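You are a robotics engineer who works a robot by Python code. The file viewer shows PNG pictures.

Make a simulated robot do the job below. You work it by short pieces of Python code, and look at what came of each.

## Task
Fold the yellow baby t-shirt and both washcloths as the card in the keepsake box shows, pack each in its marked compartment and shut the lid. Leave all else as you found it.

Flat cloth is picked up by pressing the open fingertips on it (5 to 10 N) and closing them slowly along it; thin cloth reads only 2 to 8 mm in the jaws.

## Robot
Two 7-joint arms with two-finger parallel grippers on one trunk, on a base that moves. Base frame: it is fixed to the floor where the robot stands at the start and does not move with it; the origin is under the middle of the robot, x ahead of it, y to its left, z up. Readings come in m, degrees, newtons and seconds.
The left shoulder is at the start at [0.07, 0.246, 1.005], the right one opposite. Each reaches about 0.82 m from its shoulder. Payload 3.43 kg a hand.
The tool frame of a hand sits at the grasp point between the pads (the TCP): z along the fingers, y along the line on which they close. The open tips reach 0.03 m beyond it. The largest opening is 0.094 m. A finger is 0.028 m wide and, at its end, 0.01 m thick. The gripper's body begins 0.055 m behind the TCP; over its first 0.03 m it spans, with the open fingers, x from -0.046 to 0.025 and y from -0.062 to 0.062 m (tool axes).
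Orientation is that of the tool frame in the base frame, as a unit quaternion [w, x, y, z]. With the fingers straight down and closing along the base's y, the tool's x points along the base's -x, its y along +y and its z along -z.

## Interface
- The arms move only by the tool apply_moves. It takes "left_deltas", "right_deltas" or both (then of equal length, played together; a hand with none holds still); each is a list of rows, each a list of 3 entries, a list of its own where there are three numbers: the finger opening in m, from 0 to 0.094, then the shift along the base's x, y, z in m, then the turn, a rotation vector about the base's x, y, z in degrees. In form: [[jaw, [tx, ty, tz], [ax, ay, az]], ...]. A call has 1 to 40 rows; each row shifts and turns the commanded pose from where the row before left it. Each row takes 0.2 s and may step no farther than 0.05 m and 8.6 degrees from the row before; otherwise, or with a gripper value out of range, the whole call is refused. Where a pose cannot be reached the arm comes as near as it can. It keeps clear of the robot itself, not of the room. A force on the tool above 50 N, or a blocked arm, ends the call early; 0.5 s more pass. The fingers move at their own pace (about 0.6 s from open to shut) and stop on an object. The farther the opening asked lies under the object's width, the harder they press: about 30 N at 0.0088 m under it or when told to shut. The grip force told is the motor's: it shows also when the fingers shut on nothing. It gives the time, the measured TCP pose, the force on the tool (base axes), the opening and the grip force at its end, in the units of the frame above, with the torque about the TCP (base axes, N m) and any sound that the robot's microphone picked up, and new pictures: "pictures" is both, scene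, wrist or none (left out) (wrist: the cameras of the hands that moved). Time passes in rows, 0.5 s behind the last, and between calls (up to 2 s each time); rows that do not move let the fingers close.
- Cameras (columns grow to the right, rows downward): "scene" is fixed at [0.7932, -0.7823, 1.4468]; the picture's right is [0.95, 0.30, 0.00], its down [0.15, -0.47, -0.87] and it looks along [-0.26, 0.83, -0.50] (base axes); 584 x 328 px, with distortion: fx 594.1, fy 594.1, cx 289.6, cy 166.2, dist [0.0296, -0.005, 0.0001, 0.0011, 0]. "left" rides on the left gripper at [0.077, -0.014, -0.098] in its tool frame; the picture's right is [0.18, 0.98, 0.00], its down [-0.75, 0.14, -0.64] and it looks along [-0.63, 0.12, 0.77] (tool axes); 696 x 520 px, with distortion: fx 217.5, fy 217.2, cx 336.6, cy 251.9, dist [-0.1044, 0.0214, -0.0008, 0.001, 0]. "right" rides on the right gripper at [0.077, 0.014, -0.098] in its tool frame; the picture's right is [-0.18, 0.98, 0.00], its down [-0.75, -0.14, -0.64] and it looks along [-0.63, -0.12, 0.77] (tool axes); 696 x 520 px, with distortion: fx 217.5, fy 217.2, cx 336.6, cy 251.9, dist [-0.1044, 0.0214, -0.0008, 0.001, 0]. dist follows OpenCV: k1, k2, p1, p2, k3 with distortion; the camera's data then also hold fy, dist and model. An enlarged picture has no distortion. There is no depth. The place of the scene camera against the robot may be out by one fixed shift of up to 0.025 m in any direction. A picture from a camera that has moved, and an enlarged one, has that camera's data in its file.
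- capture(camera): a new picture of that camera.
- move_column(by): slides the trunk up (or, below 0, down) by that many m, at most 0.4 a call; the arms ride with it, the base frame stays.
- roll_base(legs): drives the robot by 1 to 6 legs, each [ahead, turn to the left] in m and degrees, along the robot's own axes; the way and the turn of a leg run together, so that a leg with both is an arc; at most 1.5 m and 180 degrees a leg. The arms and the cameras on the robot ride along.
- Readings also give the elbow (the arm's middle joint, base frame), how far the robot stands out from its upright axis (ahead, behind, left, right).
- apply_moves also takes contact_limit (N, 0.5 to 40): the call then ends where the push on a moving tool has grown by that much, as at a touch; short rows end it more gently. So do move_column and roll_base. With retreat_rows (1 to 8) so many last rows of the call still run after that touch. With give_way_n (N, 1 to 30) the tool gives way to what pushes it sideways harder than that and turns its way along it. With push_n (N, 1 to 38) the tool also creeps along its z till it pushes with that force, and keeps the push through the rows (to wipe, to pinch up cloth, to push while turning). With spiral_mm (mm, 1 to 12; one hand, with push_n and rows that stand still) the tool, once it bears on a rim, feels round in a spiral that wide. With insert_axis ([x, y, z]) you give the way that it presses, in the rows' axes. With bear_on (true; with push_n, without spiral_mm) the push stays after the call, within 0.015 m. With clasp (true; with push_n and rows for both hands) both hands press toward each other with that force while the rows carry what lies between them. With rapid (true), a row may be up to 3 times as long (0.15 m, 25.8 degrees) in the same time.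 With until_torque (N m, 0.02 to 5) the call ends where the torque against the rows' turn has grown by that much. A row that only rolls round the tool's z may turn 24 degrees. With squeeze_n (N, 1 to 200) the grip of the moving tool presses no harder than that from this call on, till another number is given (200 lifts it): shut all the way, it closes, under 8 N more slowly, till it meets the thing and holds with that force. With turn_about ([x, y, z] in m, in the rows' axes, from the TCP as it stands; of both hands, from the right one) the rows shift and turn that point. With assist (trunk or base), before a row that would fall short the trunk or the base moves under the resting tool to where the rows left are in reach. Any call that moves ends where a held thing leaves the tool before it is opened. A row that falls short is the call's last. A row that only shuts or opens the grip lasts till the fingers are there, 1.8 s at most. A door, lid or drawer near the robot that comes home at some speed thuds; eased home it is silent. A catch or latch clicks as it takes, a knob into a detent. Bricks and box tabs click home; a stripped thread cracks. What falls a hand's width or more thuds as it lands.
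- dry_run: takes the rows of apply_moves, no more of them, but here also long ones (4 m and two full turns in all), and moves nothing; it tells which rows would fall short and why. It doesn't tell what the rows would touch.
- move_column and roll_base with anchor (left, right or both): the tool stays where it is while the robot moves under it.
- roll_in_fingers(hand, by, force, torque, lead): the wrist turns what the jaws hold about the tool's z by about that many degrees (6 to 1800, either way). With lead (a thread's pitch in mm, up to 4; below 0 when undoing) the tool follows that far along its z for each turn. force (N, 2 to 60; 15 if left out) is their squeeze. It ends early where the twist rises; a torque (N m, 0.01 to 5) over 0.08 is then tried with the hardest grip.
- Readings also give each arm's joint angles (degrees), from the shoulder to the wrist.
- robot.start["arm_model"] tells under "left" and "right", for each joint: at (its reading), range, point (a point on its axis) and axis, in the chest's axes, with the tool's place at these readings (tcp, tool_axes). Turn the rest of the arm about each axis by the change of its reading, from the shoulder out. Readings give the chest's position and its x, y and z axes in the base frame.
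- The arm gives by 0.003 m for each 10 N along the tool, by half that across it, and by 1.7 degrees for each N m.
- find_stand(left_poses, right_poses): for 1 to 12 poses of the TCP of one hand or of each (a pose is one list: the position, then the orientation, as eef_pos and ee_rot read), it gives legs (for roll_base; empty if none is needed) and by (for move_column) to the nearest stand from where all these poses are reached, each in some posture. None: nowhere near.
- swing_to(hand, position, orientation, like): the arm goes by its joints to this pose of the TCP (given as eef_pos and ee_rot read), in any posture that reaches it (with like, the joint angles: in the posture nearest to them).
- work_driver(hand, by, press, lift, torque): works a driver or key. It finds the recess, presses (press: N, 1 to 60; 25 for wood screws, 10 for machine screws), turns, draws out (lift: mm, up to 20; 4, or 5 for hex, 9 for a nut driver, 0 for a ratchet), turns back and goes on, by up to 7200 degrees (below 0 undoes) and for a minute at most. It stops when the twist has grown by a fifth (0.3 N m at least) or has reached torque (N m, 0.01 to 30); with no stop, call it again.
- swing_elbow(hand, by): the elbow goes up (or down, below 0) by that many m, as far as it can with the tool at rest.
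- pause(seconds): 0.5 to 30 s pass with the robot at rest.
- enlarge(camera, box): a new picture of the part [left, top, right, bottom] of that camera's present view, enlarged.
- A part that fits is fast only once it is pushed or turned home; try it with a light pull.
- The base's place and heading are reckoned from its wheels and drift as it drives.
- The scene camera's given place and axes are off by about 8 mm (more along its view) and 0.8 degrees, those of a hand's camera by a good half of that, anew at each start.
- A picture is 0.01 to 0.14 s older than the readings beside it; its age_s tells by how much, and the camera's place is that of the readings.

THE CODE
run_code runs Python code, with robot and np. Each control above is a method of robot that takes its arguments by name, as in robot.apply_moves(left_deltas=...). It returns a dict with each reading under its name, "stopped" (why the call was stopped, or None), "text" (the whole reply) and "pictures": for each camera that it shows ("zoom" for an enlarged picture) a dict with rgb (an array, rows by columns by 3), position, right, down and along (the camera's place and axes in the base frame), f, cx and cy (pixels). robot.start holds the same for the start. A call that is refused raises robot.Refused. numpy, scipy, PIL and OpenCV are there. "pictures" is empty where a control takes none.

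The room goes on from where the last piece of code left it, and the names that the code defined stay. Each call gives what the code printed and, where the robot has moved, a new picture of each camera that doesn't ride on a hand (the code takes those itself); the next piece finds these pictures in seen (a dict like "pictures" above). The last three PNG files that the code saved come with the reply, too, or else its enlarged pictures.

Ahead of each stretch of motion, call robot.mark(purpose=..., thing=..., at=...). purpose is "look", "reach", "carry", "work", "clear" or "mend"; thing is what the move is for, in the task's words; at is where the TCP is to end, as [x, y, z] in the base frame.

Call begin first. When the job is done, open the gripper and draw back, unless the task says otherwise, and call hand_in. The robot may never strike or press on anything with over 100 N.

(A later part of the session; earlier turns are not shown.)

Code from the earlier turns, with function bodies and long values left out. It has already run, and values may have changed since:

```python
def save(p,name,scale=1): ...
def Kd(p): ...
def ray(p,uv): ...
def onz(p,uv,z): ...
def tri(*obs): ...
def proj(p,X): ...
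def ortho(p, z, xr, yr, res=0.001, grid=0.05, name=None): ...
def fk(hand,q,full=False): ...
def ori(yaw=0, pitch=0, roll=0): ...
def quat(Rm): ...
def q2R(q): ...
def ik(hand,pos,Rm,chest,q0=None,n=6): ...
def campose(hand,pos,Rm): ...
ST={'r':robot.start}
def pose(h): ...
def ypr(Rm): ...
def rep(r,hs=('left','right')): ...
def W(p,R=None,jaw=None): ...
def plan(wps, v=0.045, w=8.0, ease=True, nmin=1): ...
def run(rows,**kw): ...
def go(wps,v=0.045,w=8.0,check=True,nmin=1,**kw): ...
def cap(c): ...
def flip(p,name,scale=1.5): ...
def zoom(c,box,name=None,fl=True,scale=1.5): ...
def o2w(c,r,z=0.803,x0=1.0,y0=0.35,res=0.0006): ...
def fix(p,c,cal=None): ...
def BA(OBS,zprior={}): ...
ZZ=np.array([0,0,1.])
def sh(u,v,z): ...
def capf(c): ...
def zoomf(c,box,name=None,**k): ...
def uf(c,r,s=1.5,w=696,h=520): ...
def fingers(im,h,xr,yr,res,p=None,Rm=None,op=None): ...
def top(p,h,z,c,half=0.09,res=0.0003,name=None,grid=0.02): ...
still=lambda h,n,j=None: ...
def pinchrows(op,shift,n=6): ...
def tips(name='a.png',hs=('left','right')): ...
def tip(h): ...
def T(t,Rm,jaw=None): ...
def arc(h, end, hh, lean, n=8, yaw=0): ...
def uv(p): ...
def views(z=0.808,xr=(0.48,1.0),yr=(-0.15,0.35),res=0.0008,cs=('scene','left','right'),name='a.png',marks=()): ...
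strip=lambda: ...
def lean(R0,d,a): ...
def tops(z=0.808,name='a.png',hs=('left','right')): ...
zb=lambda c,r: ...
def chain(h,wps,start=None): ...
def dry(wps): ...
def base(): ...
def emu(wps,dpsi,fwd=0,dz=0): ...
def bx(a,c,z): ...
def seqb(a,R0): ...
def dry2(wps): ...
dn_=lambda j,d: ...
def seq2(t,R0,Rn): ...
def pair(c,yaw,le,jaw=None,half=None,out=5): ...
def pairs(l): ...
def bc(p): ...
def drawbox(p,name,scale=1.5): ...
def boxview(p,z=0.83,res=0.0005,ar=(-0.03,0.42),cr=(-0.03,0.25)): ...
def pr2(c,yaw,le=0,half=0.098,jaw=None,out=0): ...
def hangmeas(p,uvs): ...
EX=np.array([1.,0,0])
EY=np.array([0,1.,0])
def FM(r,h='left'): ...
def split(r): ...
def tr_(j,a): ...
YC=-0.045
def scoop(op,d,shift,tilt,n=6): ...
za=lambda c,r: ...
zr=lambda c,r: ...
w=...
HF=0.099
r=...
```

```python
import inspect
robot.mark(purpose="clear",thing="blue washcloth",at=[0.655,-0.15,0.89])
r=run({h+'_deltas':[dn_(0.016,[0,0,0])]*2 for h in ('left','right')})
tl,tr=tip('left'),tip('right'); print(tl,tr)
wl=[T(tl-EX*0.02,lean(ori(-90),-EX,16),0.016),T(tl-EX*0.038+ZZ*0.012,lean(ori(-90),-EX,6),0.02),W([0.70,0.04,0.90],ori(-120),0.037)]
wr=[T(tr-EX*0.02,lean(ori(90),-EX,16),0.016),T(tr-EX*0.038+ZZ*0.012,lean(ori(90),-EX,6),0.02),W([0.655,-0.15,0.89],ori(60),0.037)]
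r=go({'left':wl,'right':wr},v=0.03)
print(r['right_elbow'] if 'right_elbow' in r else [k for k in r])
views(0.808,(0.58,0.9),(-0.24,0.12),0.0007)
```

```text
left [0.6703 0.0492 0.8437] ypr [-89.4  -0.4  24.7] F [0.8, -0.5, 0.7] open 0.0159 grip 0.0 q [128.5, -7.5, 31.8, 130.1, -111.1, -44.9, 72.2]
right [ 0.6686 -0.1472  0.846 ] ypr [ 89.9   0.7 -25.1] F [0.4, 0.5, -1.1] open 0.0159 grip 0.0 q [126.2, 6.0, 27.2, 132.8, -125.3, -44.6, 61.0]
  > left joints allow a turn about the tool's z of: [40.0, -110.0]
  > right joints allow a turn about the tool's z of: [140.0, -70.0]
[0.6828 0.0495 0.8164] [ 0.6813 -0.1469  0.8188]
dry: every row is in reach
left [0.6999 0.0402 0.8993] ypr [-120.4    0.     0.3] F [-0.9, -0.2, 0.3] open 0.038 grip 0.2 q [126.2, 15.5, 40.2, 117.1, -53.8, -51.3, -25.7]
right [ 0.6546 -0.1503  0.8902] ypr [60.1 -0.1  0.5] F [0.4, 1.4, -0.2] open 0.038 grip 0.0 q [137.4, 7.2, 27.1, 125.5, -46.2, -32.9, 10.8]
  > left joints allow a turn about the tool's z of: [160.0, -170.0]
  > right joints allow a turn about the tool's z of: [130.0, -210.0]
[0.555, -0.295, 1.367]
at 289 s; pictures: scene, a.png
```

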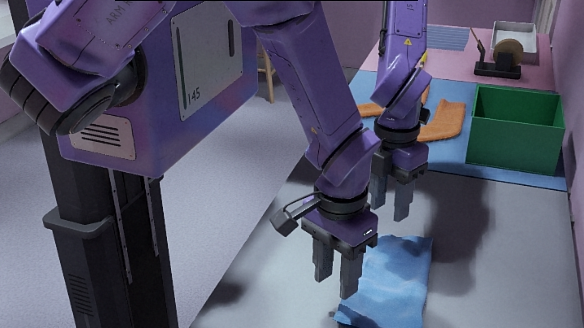

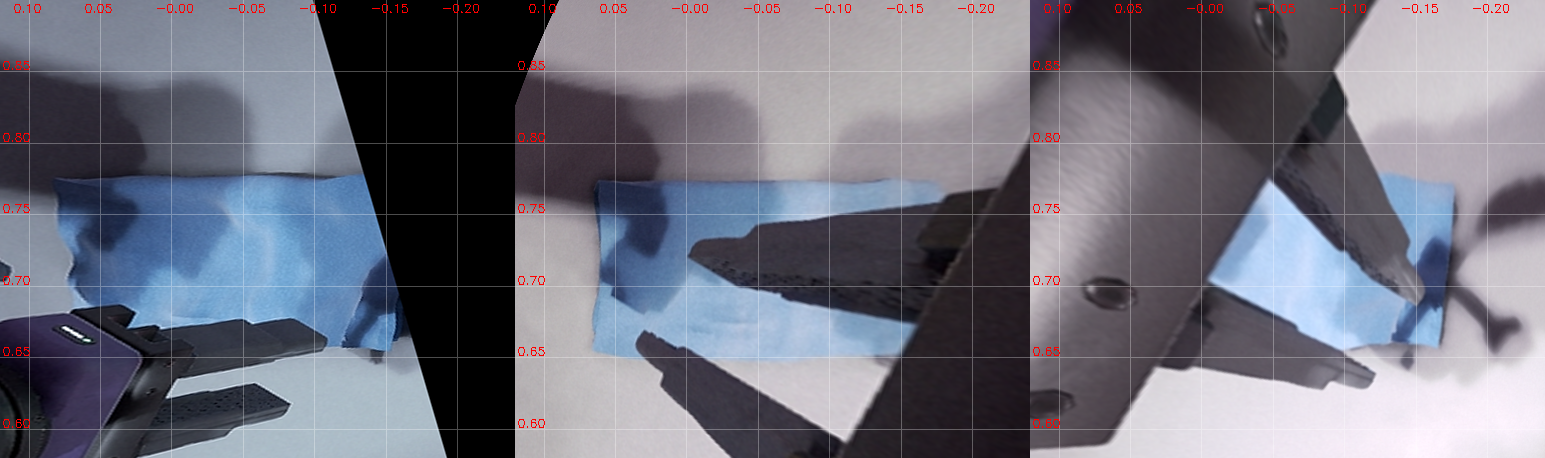

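```python
zoom('scene',[320,215,460,328],'a.png',scale=1.5)
pl=capf('left'); pr=capf('right'); flip(pl,'b.png',1.5); flip(pr,'c.png',1.5)
```

```text
at 289 s; pictures: a.png, b.png, c.png
```

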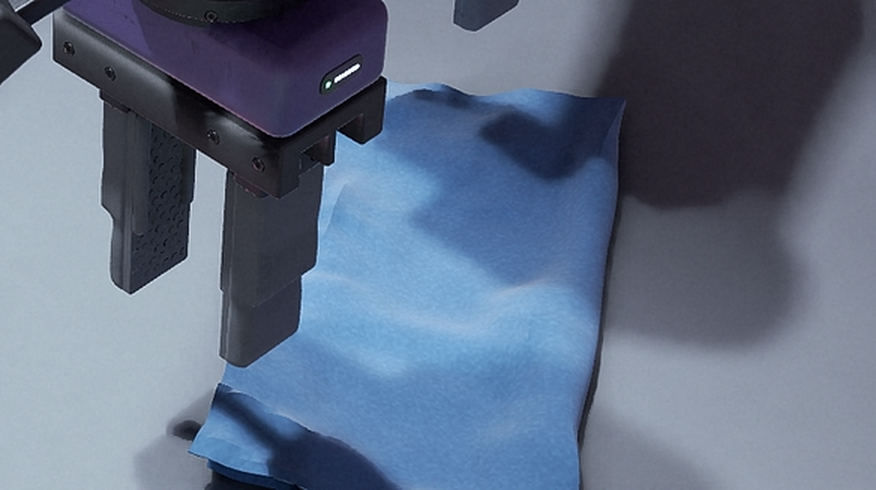

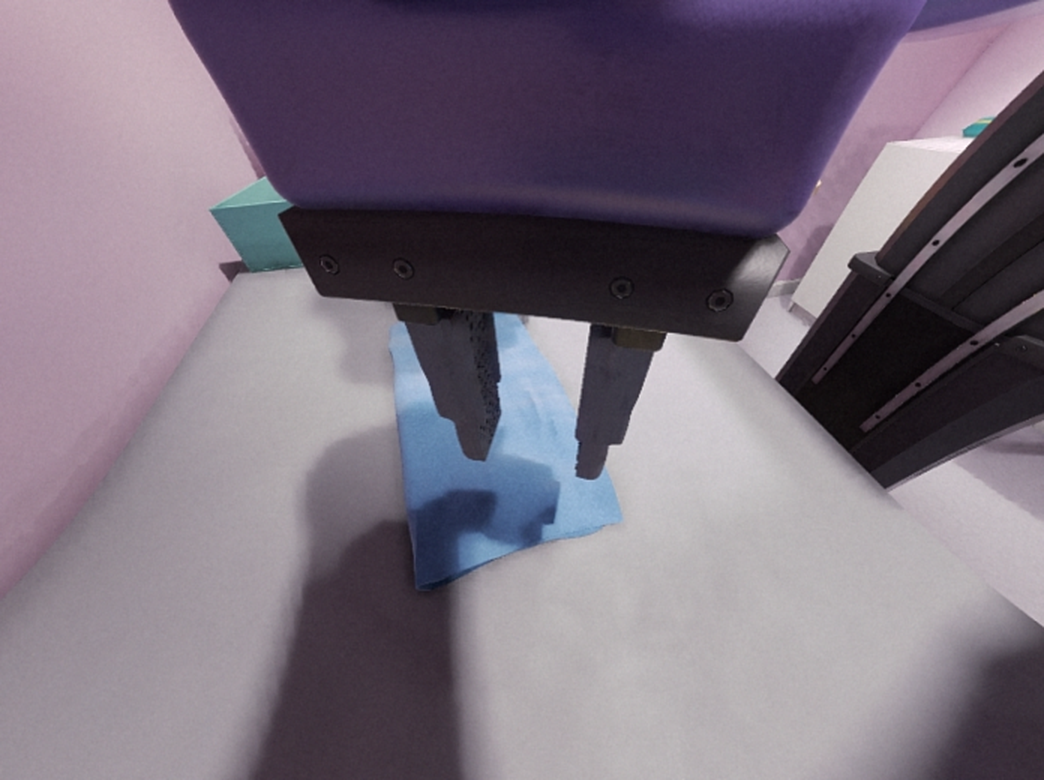

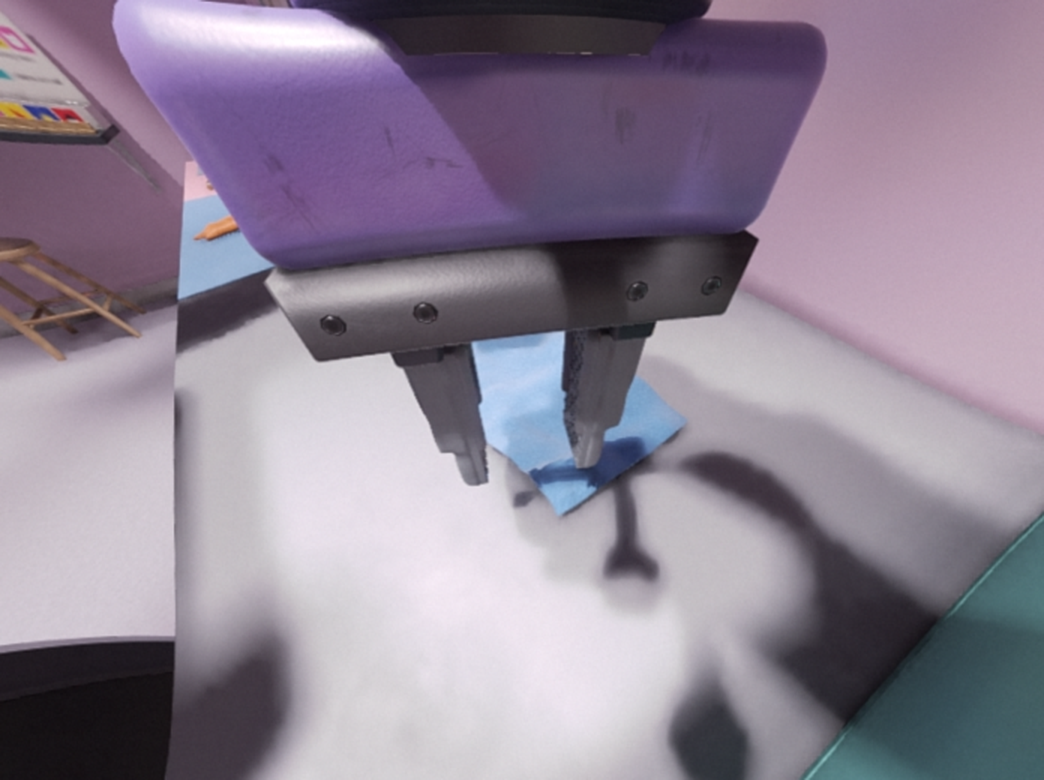

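```python
RN=lean(ori(-3),-EY,3); RF=lean(lean(ori(-183),EX,11),-EY,3)
tN=np.array([0.673,-0.156,0.835]); tF=np.array([0.760,-0.163,0.835])
wl=[W([0.745,-0.04,0.905],lean(ori(-160),EX,7),0.037),T(tF+[0.004,0.03,0.03],RF,0.037),T(tF,RF,0.037)]
wr=[W([0.655,-0.153,0.892],ori(25),0.037),T(tN+[-0.004,0,0.015],RN,0.037),T(tN,RN,0.037)]
robot.mark(purpose="reach",thing="blue washcloth",at=(tN+[0,0,0]).tolist())
r=go({'left':wl,'right':wr})
print(r['right_elbow'],r['left_elbow'])
tops(0.808,'a.png'); tips('b.png')
```

```text
dry: every row is in reach
left [ 0.7651 -0.1648  0.8651] ypr [177.7  11.1  -2.5] F [-0.5, -0.3, 0.1] open 0.038 grip 0.1 q [90.0, -17.4, 61.6, 46.9, -33.3, -92.1, -92.1]
right [ 0.6734 -0.1577  0.865 ] ypr [-2.9 -0.2  2.6] F [0.1, 0.9, -0.3] open 0.038 grip 0.1 q [136.3, -2.7, 19.2, 121.0, -23.6, -21.0, 46.5]
  > left joints allow a turn about the tool's z of: [90.0, -150.0]
  > right joints allow a turn about the tool's z of: [100.0, -270.0]
[0.564, -0.249, 1.361] [0.645, 0.103, 1.158]
at 292 s; pictures: scene, a.png, b.png
```

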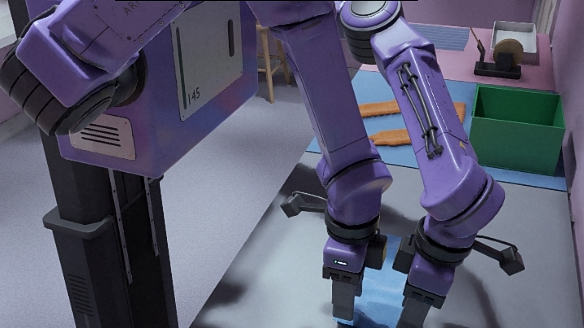

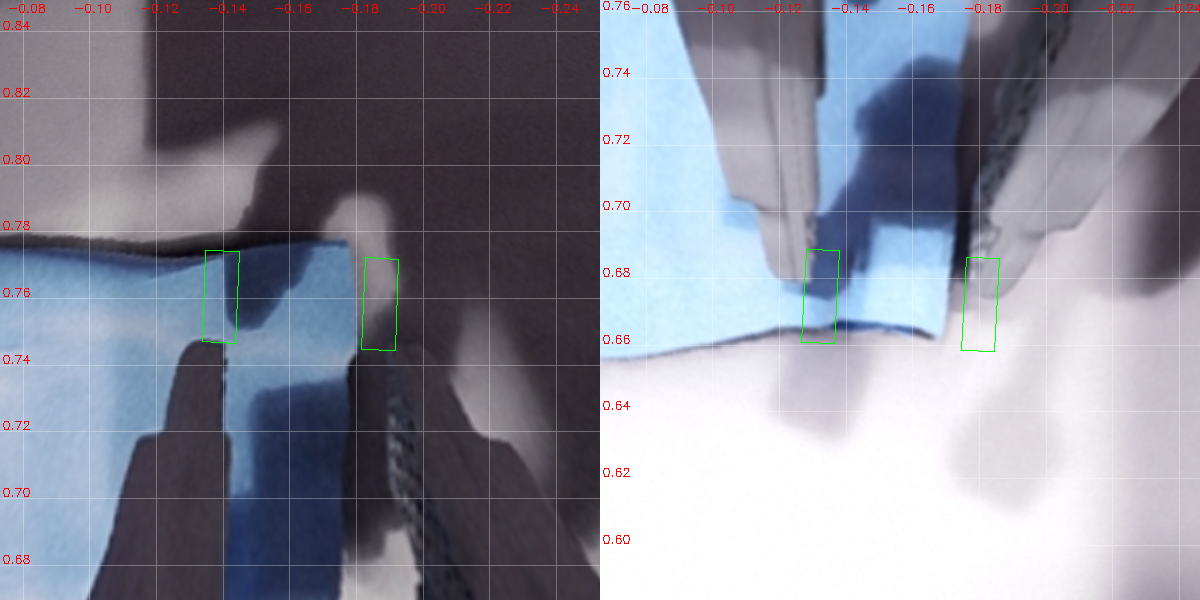

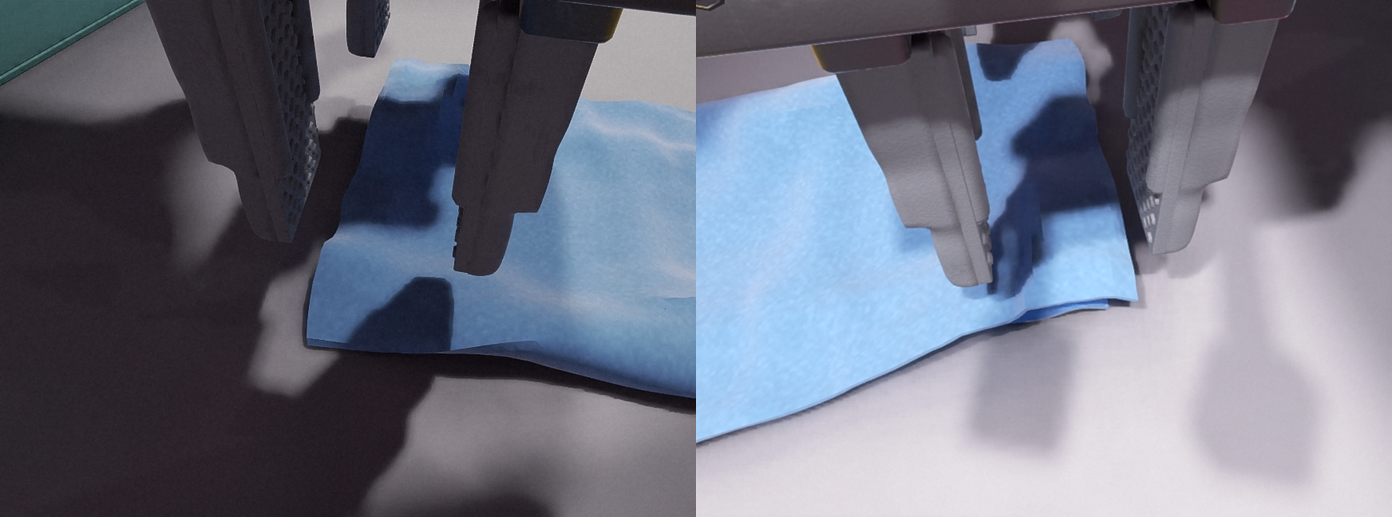

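```python
tN=np.array([0.677,-0.151,0.807]); tF=np.array([0.764,-0.163,0.808])
robot.mark(purpose="reach",thing="blue washcloth",at=(tN+[0,0,0.03]).tolist())
r=go({'left':[T(tF,RF,0.037)],'right':[T(tN,RN,0.037)]},v=0.015)
robot.mark(purpose="work",thing="blue washcloth",at=(tN+[0,0.012,0.03]).tolist())
r=run({'left_deltas':still('left',4)+scoop(0.037,EY,0.012,3),'right_deltas':still('right',4)+scoop(0.037,EY,0.012,3)},push_n=7)
print(tip('left'),tip('right'))
tips('a.png'); zoom('scene',[300,215,460,328],'b.png')
```

```text
dry: every row is in reach
left [ 0.7701 -0.1649  0.8373] ypr [177.2  11.   -2.5] F [-1.1, -0.2, 0.4] open 0.038 grip 0.1 q [85.7, -19.8, 59.8, 40.7, -34.5, -91.1, -95.7]
right [ 0.6767 -0.1527  0.8369] ypr [-2.9 -0.1  3.3] F [-0.5, 1.2, -0.3] open 0.0348 grip 0.0 q [131.1, -5.1, 18.1, 118.1, -24.6, -17.0, 45.8]
  > left joints allow a turn about the tool's z of: [80.0, -140.0]
  > right joints allow a turn about the tool's z of: [110.0, -270.0]
left [ 0.7682 -0.1559  0.8329] ypr [177.9  11.   -5. ] F [-0.1, -5.6, 7.3] open 0.0042 grip 29.9 q [85.7, -19.8, 58.3, 41.1, -34.0, -92.4, -94.3]
right [ 0.6776 -0.1423  0.8327] ypr [-3.3  0.   6.3] F [1.2, -0.9, 5.1] open 0.0027 grip 11.4 q [129.3, -3.4, 18.9, 117.3, -24.7, -15.4, 44.6]
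  > left joints allow a turn about the tool's z of: [80.0, -140.0]
  > right joints allow a turn about the tool's z of: [130.0, -260.0]
[ 0.7626 -0.1531  0.8036] [ 0.6778 -0.139   0.8029]
at 296 s; pictures: scene, a.png, b.png
```

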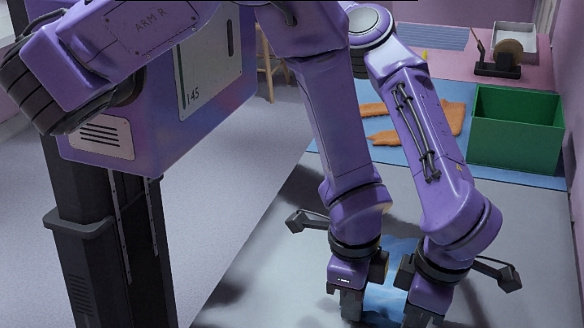

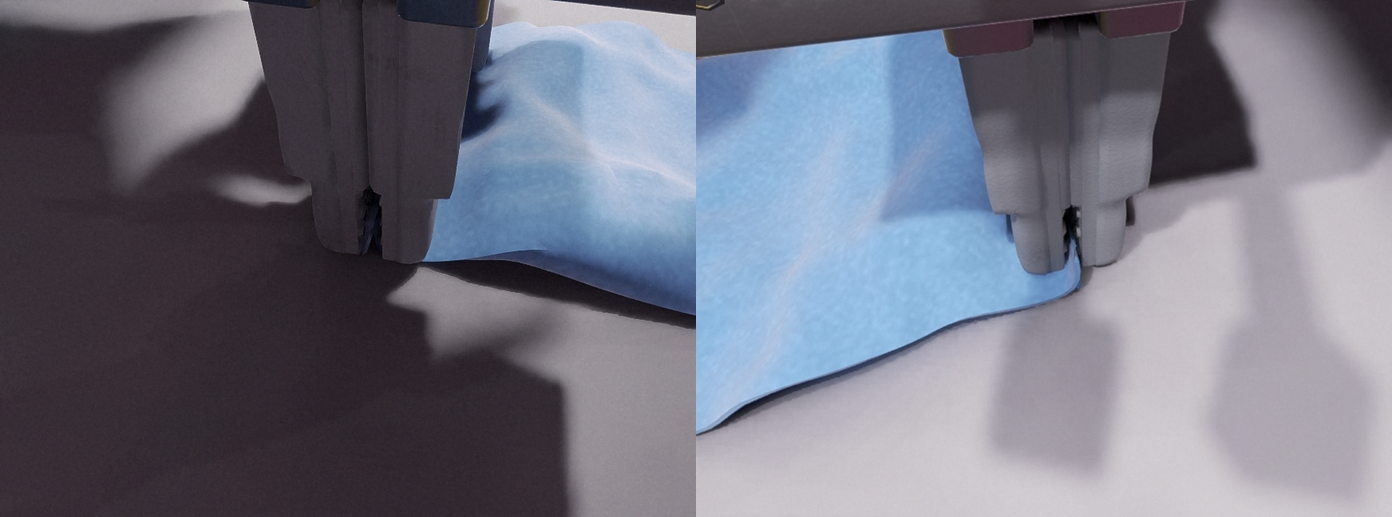

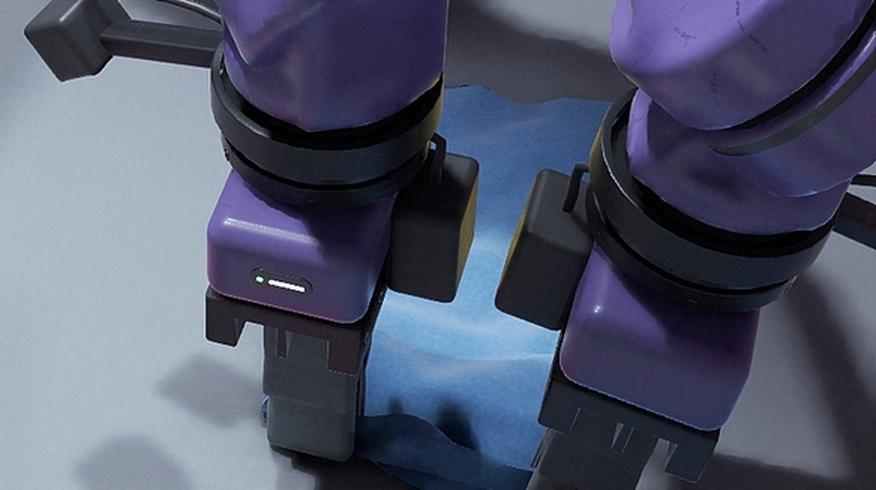

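```python
eN=np.array([0.675,0.042,0.822]); eF=np.array([0.762,0.042,0.822])
aL=arc('left',eF,0.066,24,n=9); aR=arc('right',eN,0.066,24,n=9)
dry2({'left':aL,'right':aR})
robot.mark(purpose="work",thing="blue washcloth",at=aR[-1][0].tolist())
r=go({'left':aL[:3],'right':aR[:3]},v=0.022)
tips('a.png'); flip(capf('right'),'b.png',1.5); zoom('scene',[300,195,460,328],'c.png')
```

```text
every row is in reach
dry: every row is in reach
left [ 0.7679 -0.0962  0.8934] ypr [176.5  10.7   2.5] F [-1.2, -0.2, -0.5] open 0.004 grip 30.7 q [99.6, 1.3, 61.1, 73.1, -36.2, -81.1, -94.2]
right [ 0.6761 -0.0875  0.8934] ypr [-3.   0.3 -1.8] F [0.7, 1.4, -0.8] open 0.0027 grip 11.4 q [141.5, -13.6, 28.7, 115.8, -14.0, -30.8, 56.2]
  > left joints allow a turn about the tool's z of: [90.0, -150.0]
  > right joints allow a turn about the tool's z of: [10.0, -280.0]
at 298 s; pictures: scene, a.png, b.png, c.png
```

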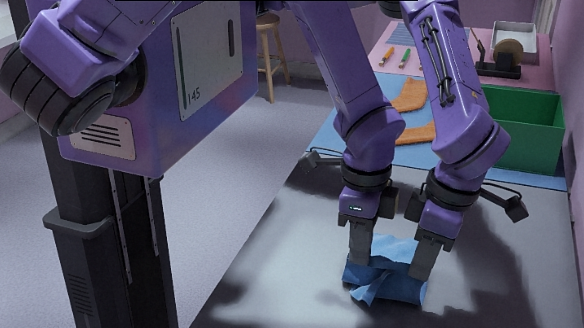

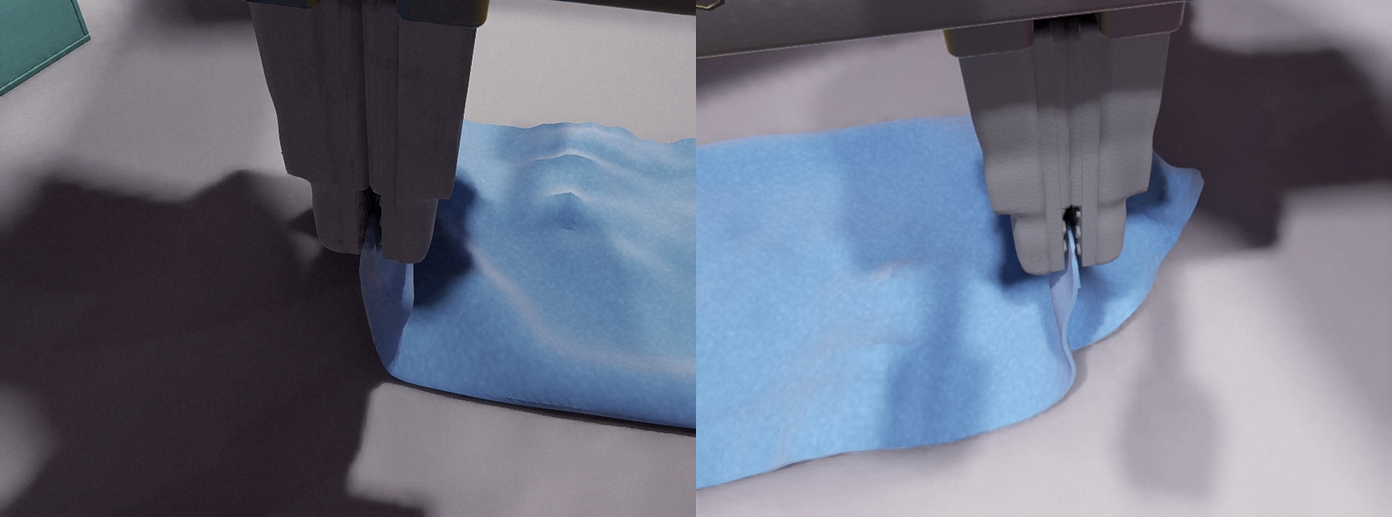

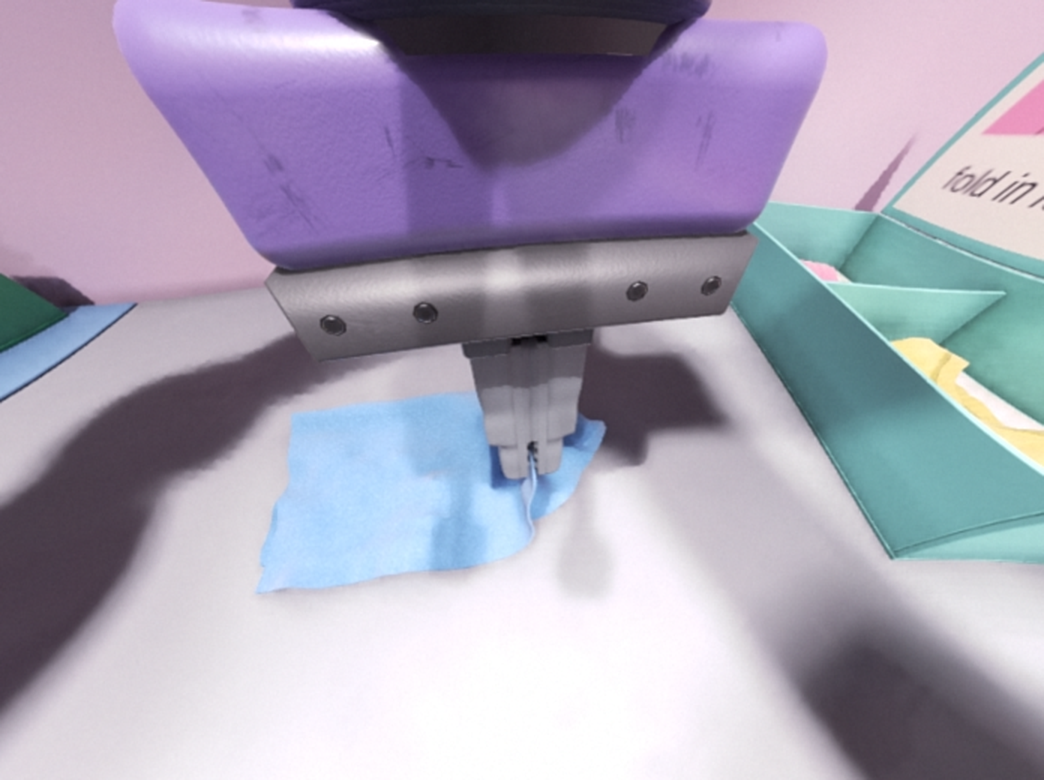

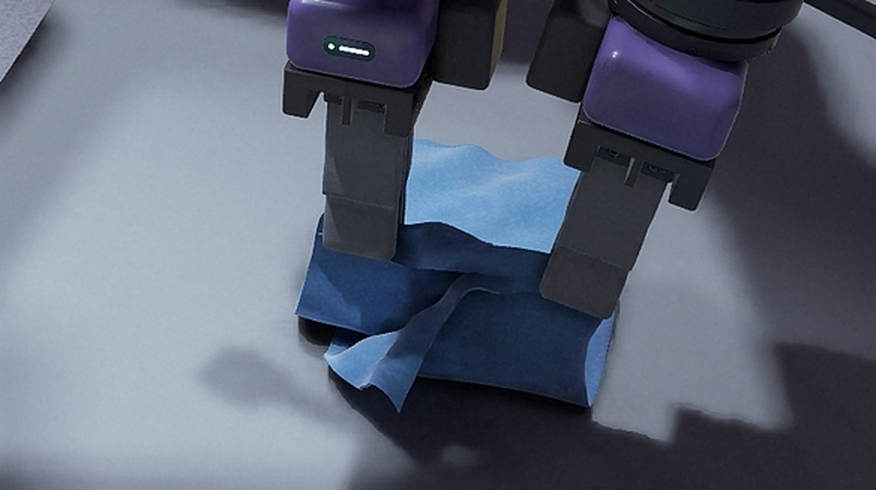

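```python
r=go({'left':aL[3:],'right':aR[3:]},v=0.026)
tips('a.png'); flip(capf('right'),'b.png',1.5); zoom('scene',[320,195,480,328],'c.png')
```

```text
dry: every row is in reach
left [0.7677 0.0516 0.8497] ypr [173.6   9.   19.4] F [-1.4, 0.0, -0.2] open 0.0039 grip 29.9 q [94.2, 36.9, 61.0, 97.3, -51.0, -62.1, -115.3]
right [0.6747 0.0518 0.8513] ypr [ -3.4   1.6 -17.4] F [0.7, 1.6, -0.4] open 0.0027 grip 11.5 q [92.2, -11.7, 64.8, 82.5, -55.0, -99.1, 121.6]
  > left joints allow a turn about the tool's z of: [60.0, -150.0]
  > right joints allow a turn about the tool's z of: [60.0, -320.0]
at 302 s; pictures: scene, a.png, b.png, c.png
```

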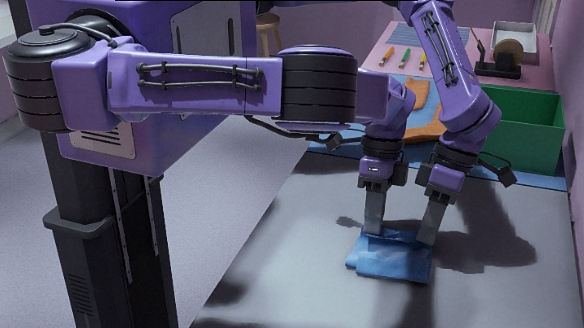

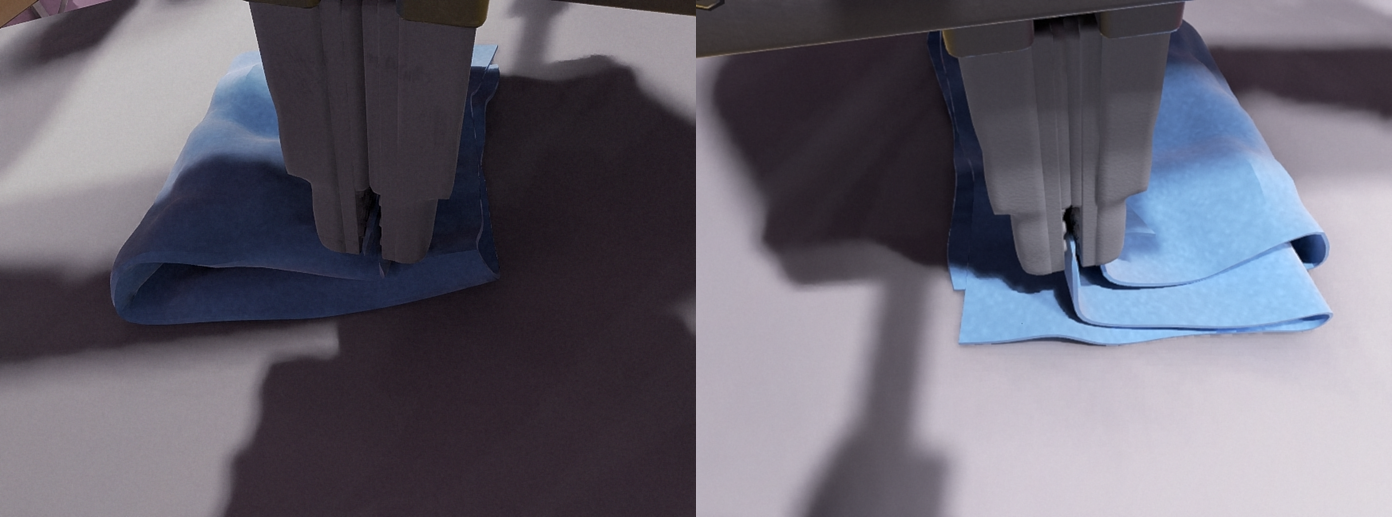

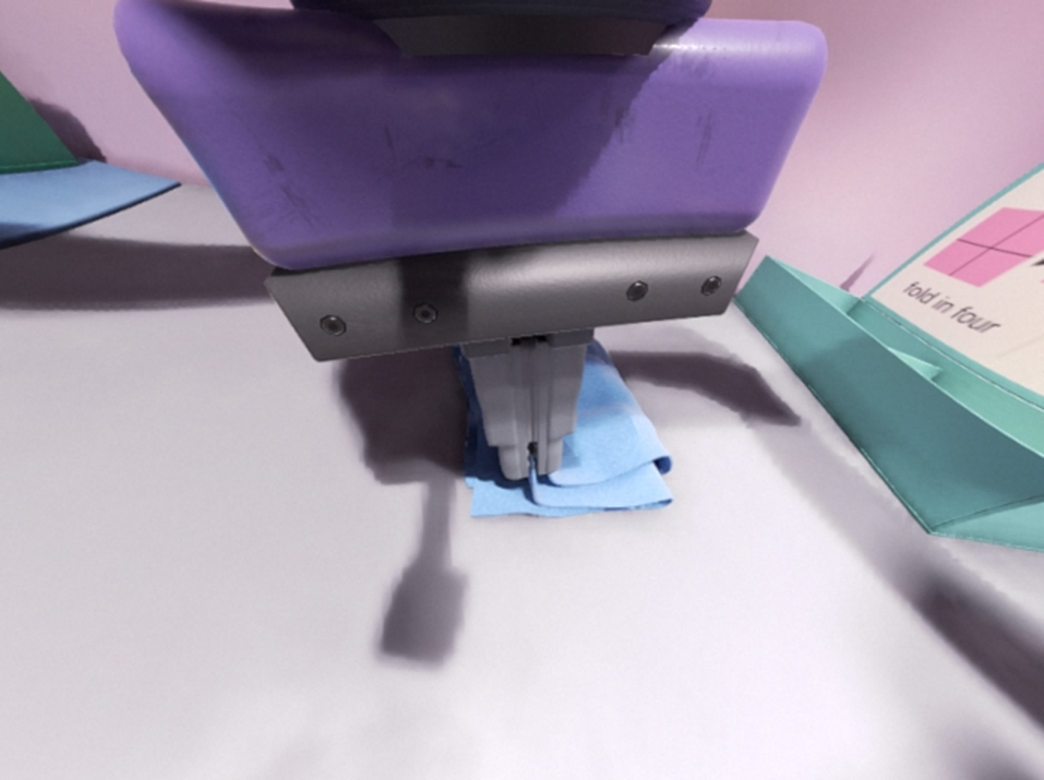

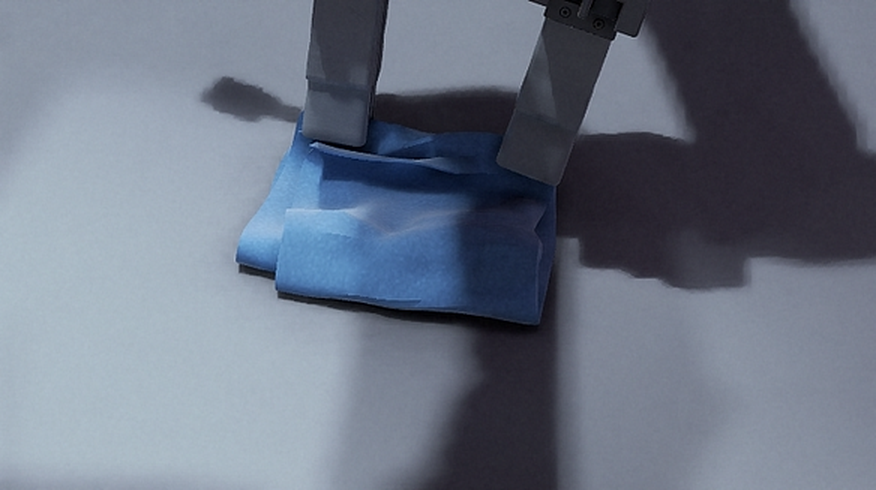

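```python
robot.mark(purpose="clear",thing="blue washcloth",at=[0.70,0.03,0.92])
r=run({h+'_deltas':[dn_(0.016,[0,0.001,0]),dn_(0.016,[0,0.003,0])] for h in ('left','right')})
tl,tr=tip('left'),tip('right'); Rl,Rr=pose('left')[1],pose('right')[1]
wl=[T(tl+EY*0.02,lean(Rl,-EY,7),0.016),T(tl+EY*0.04+ZZ*0.012,lean(Rl,-EY,15),0.02),W([0.775,0.16,0.92],lean(ori(-170),EX,6),0.03),W([0.72,0.25,0.98],ori(-140),0.03)]
wr=[T(tr+EY*0.02,lean(Rr,-EY,7),0.016),T(tr+EY*0.04+ZZ*0.012,lean(Rr,-EY,15),0.02),W([0.675,0.06,0.905],ori(0),0.04),W([0.695,-0.02,0.915],ori(0),0.06)]
r=go({'left':wl,'right':wr},v=0.035)
print(r['right_elbow'])
views(0.812,(0.6,0.84),(-0.12,0.12),0.0005,cs=('scene','right')); flip(capf('right'),'b.png',1.5); zoom('scene',[320,195,480,328],'c.png')
```

```text
left [0.768  0.0561 0.8492] ypr [173.6   9.   19.4] F [-0.9, 0.2, -0.4] open 0.0159 grip 0.1 q [94.2, 37.6, 60.8, 97.5, -51.0, -62.2, -115.8]
right [0.675  0.0554 0.851 ] ypr [ -3.4   1.6 -17.6] F [0.7, 2.0, -0.9] open 0.0157 grip 0.1 q [92.1, -12.4, 64.7, 81.6, -54.8, -99.2, 121.4]
  > left joints allow a turn about the tool's z of: [60.0, -150.0]
  > right joints allow a turn about the tool's z of: [60.0, -320.0]
dry: every row is in reach
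left [0.7199 0.2493 0.9809] ypr [-140.     0.3    0. ] F [-0.1, -0.5, 0.4] open 0.0289 grip 0.1 q [139.0, 70.4, 36.8, 127.2, -54.4, -91.3, -59.2]
right [ 0.6941 -0.0197  0.9149] ypr [ 0.2  0.2 -0.3] F [-0.3, 1.1, -0.7] open 0.0607 grip 0.0 q [95.5, 16.9, 73.8, 105.5, -62.8, -89.1, 108.6]
  > left joints allow a turn about the tool's z of: [110.0, -330.0]
  > right joints allow a turn about the tool's z of: [110.0, -310.0]
[0.622, -0.335, 1.193]
at 306 s; pictures: scene, a.png, b.png, c.png
```

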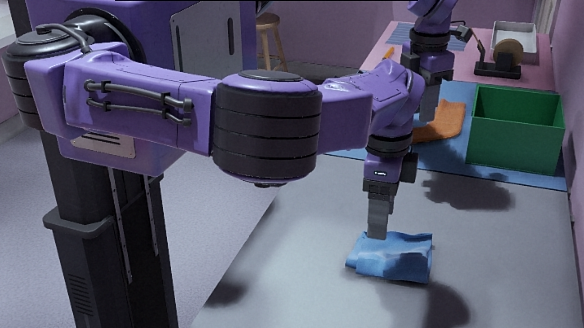

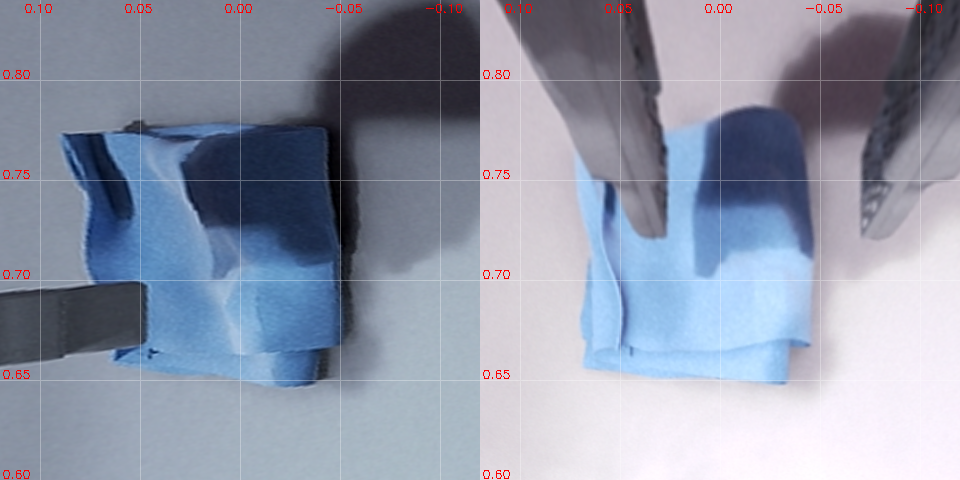

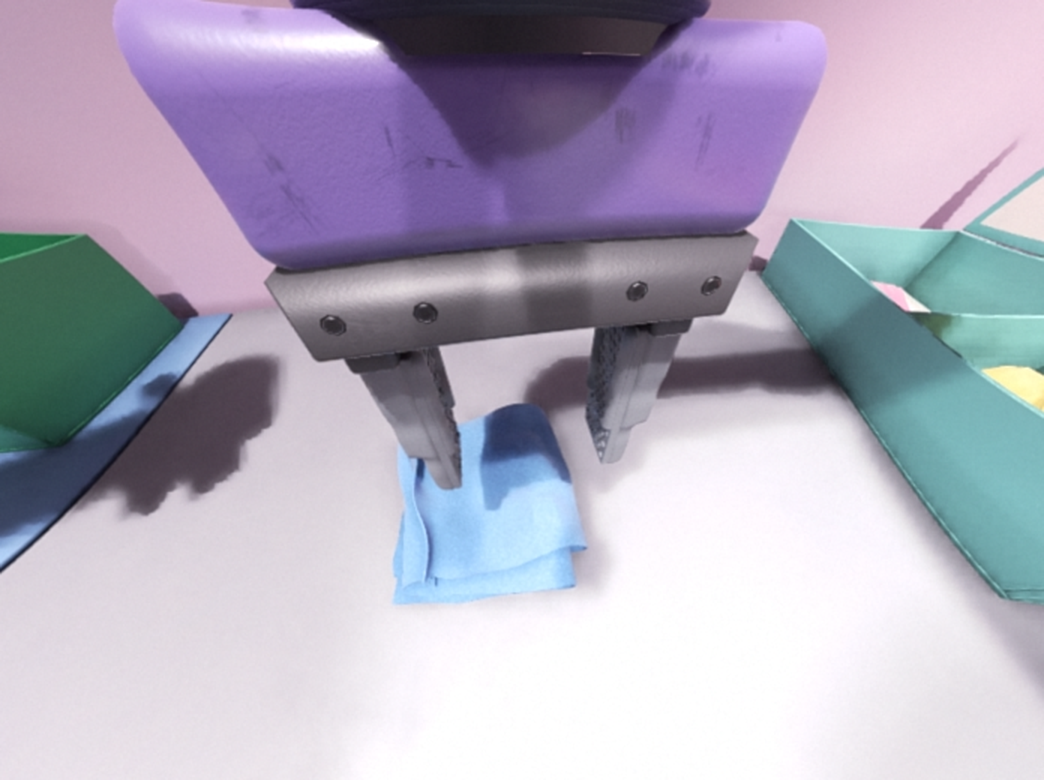

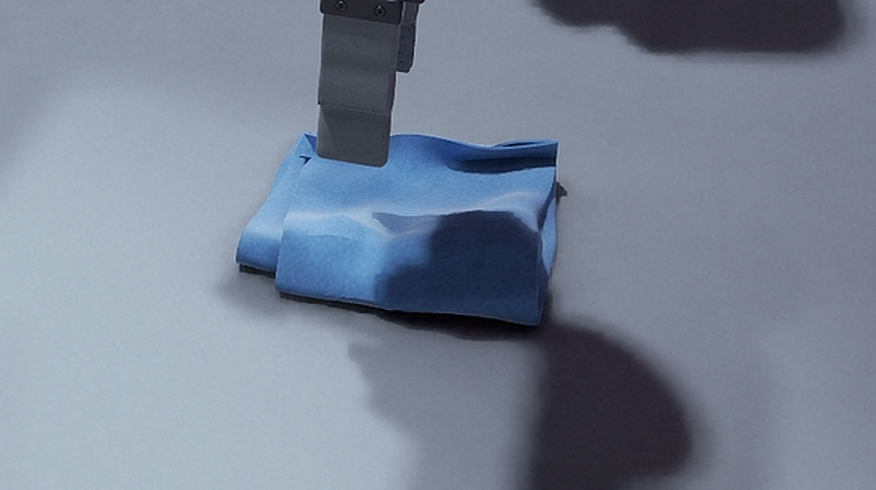

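```python
zoom('right',[280,100,460,260],'a.png',scale=1.5)
pl=capf('left'); u=proj(pl,np.array([[0.71,0.02,0.81]]))[0]; print(u)
zoom('left',[u[0]-60,u[1]-45,u[0]+60,u[1]+45],'b.png',scale=1.5)
zoom('scene',[338,222,442,290],'c.png',scale=2)
```

```text
[417.4684 266.4968]
at 306 s; pictures: a.png, b.png, c.png
```

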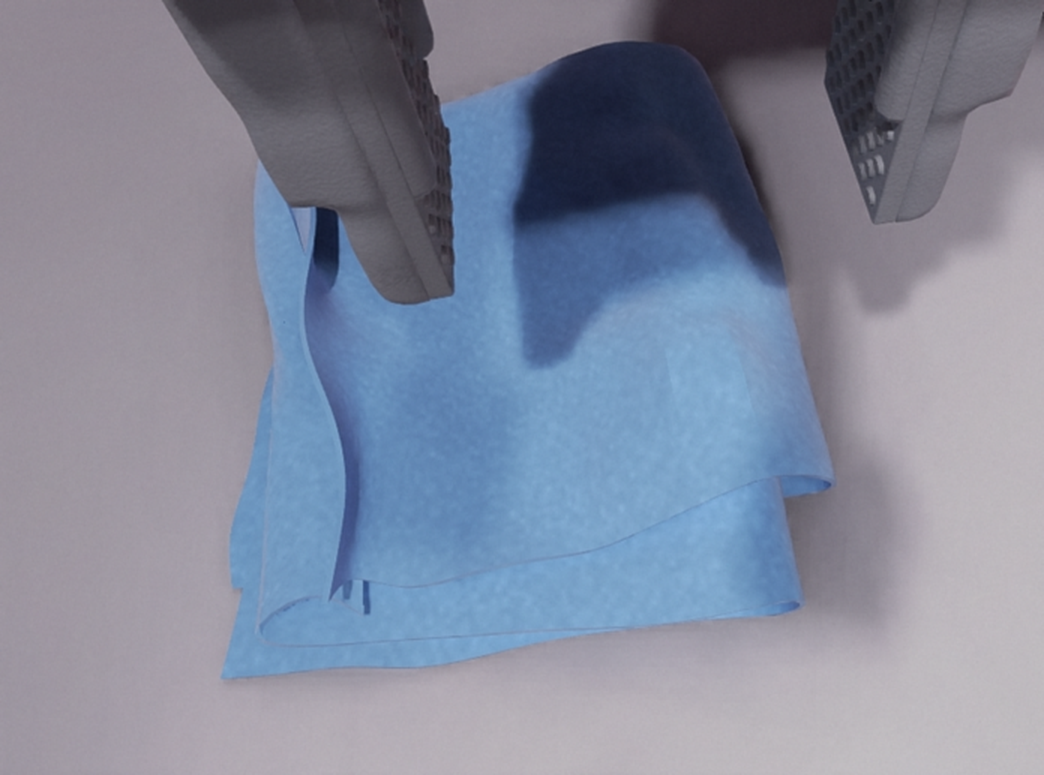

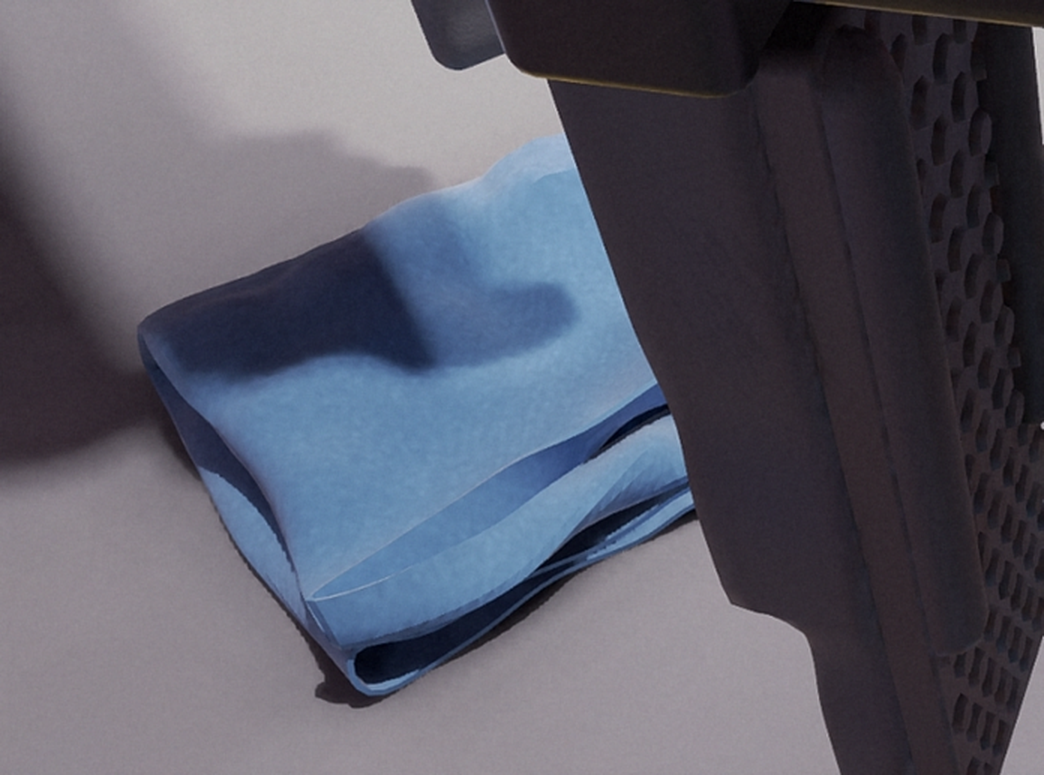

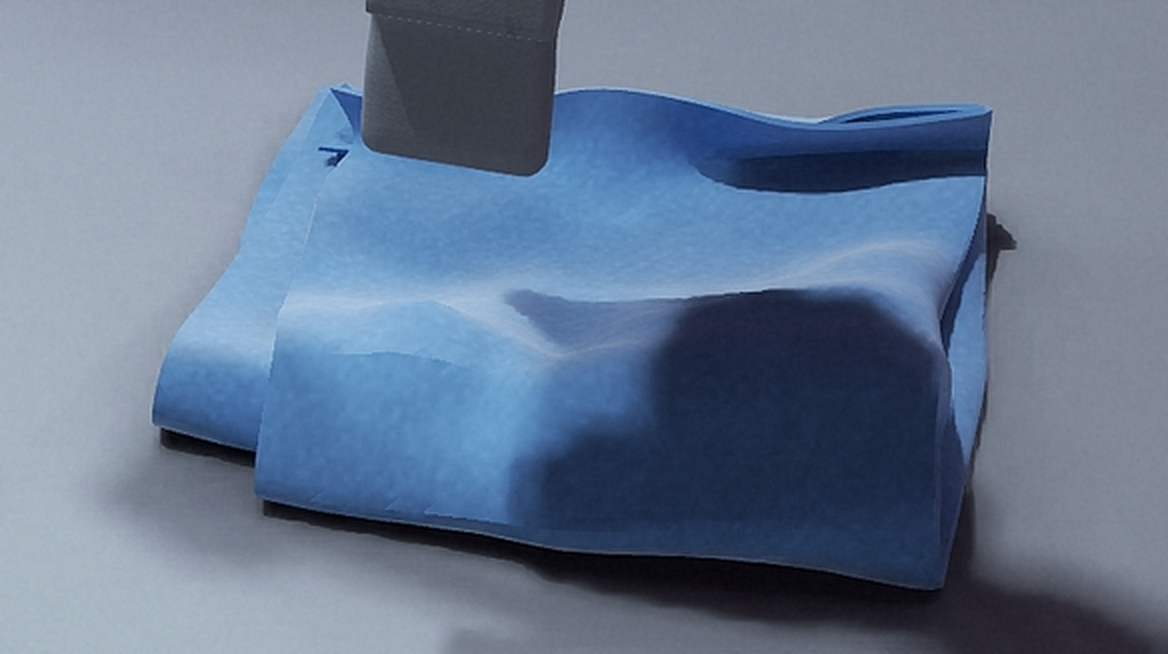

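```python
zoom('right',[385,105,435,160],'a.png',scale=1.5)
zoom('scene',[355,222,385,244],'b.png',scale=1.5)
pr=zoomf('right',[280,100,460,260]); ps=zoomf('scene',[338,222,442,290]); print(pr['rgb'].shape, ps['rgb'].shape)
```

```text
(517, 696, 3) (327, 584, 3)
at 306 s; pictures: a.png, b.png
```

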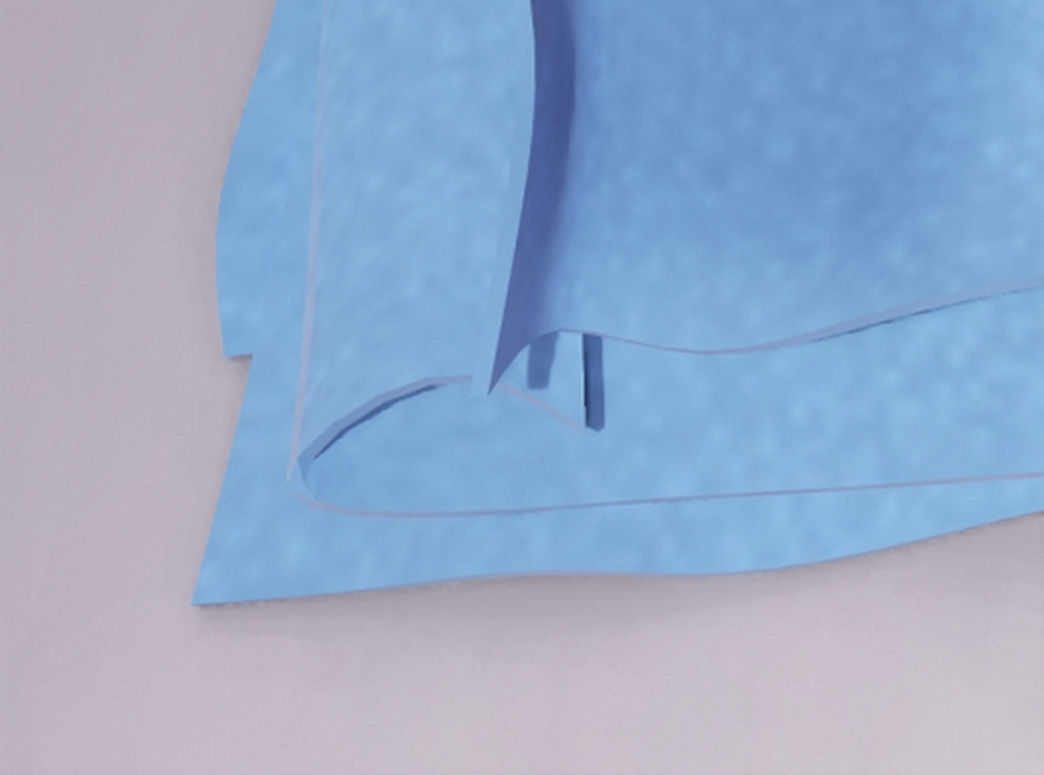

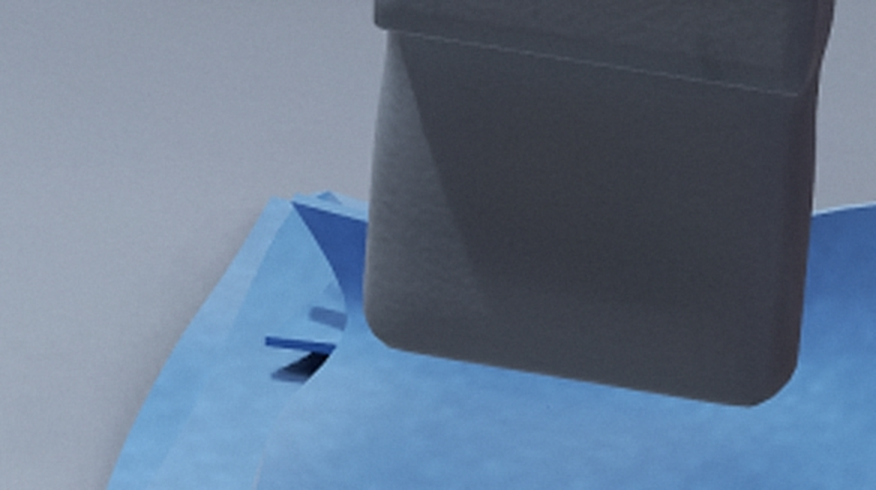

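```python
RP=lean(ori(2),-EY,2); tP=np.array([0.716,-0.029,0.812])
robot.mark(purpose="reach",thing="blue washcloth",at=(tP+[0,0,0.022]).tolist())
r=go({'right':[T(tP+[-0.002,0,0.035],RP,0.056),T(tP,RP,0.056)]},v=0.025)
tops(0.808,'a.png',('right',)); zoom('right',[230,120,470,300],'b.png',scale=1.5); zoom('scene',[338,222,442,290],'c.png',scale=1.5)
```

```text
dry: every row is in reach
right [ 0.7161 -0.03    0.8418] ypr [1.9 0.  2.2] F [0.1, 1.3, -0.4] open 0.0577 grip 0.1 q [85.9, 17.9, 71.8, 98.8, -73.0, -82.1, 98.9]
  > right joints allow a turn about the tool's z of: [120.0, -270.0]
at 307 s; pictures: scene, a.png, b.png, c.png
```

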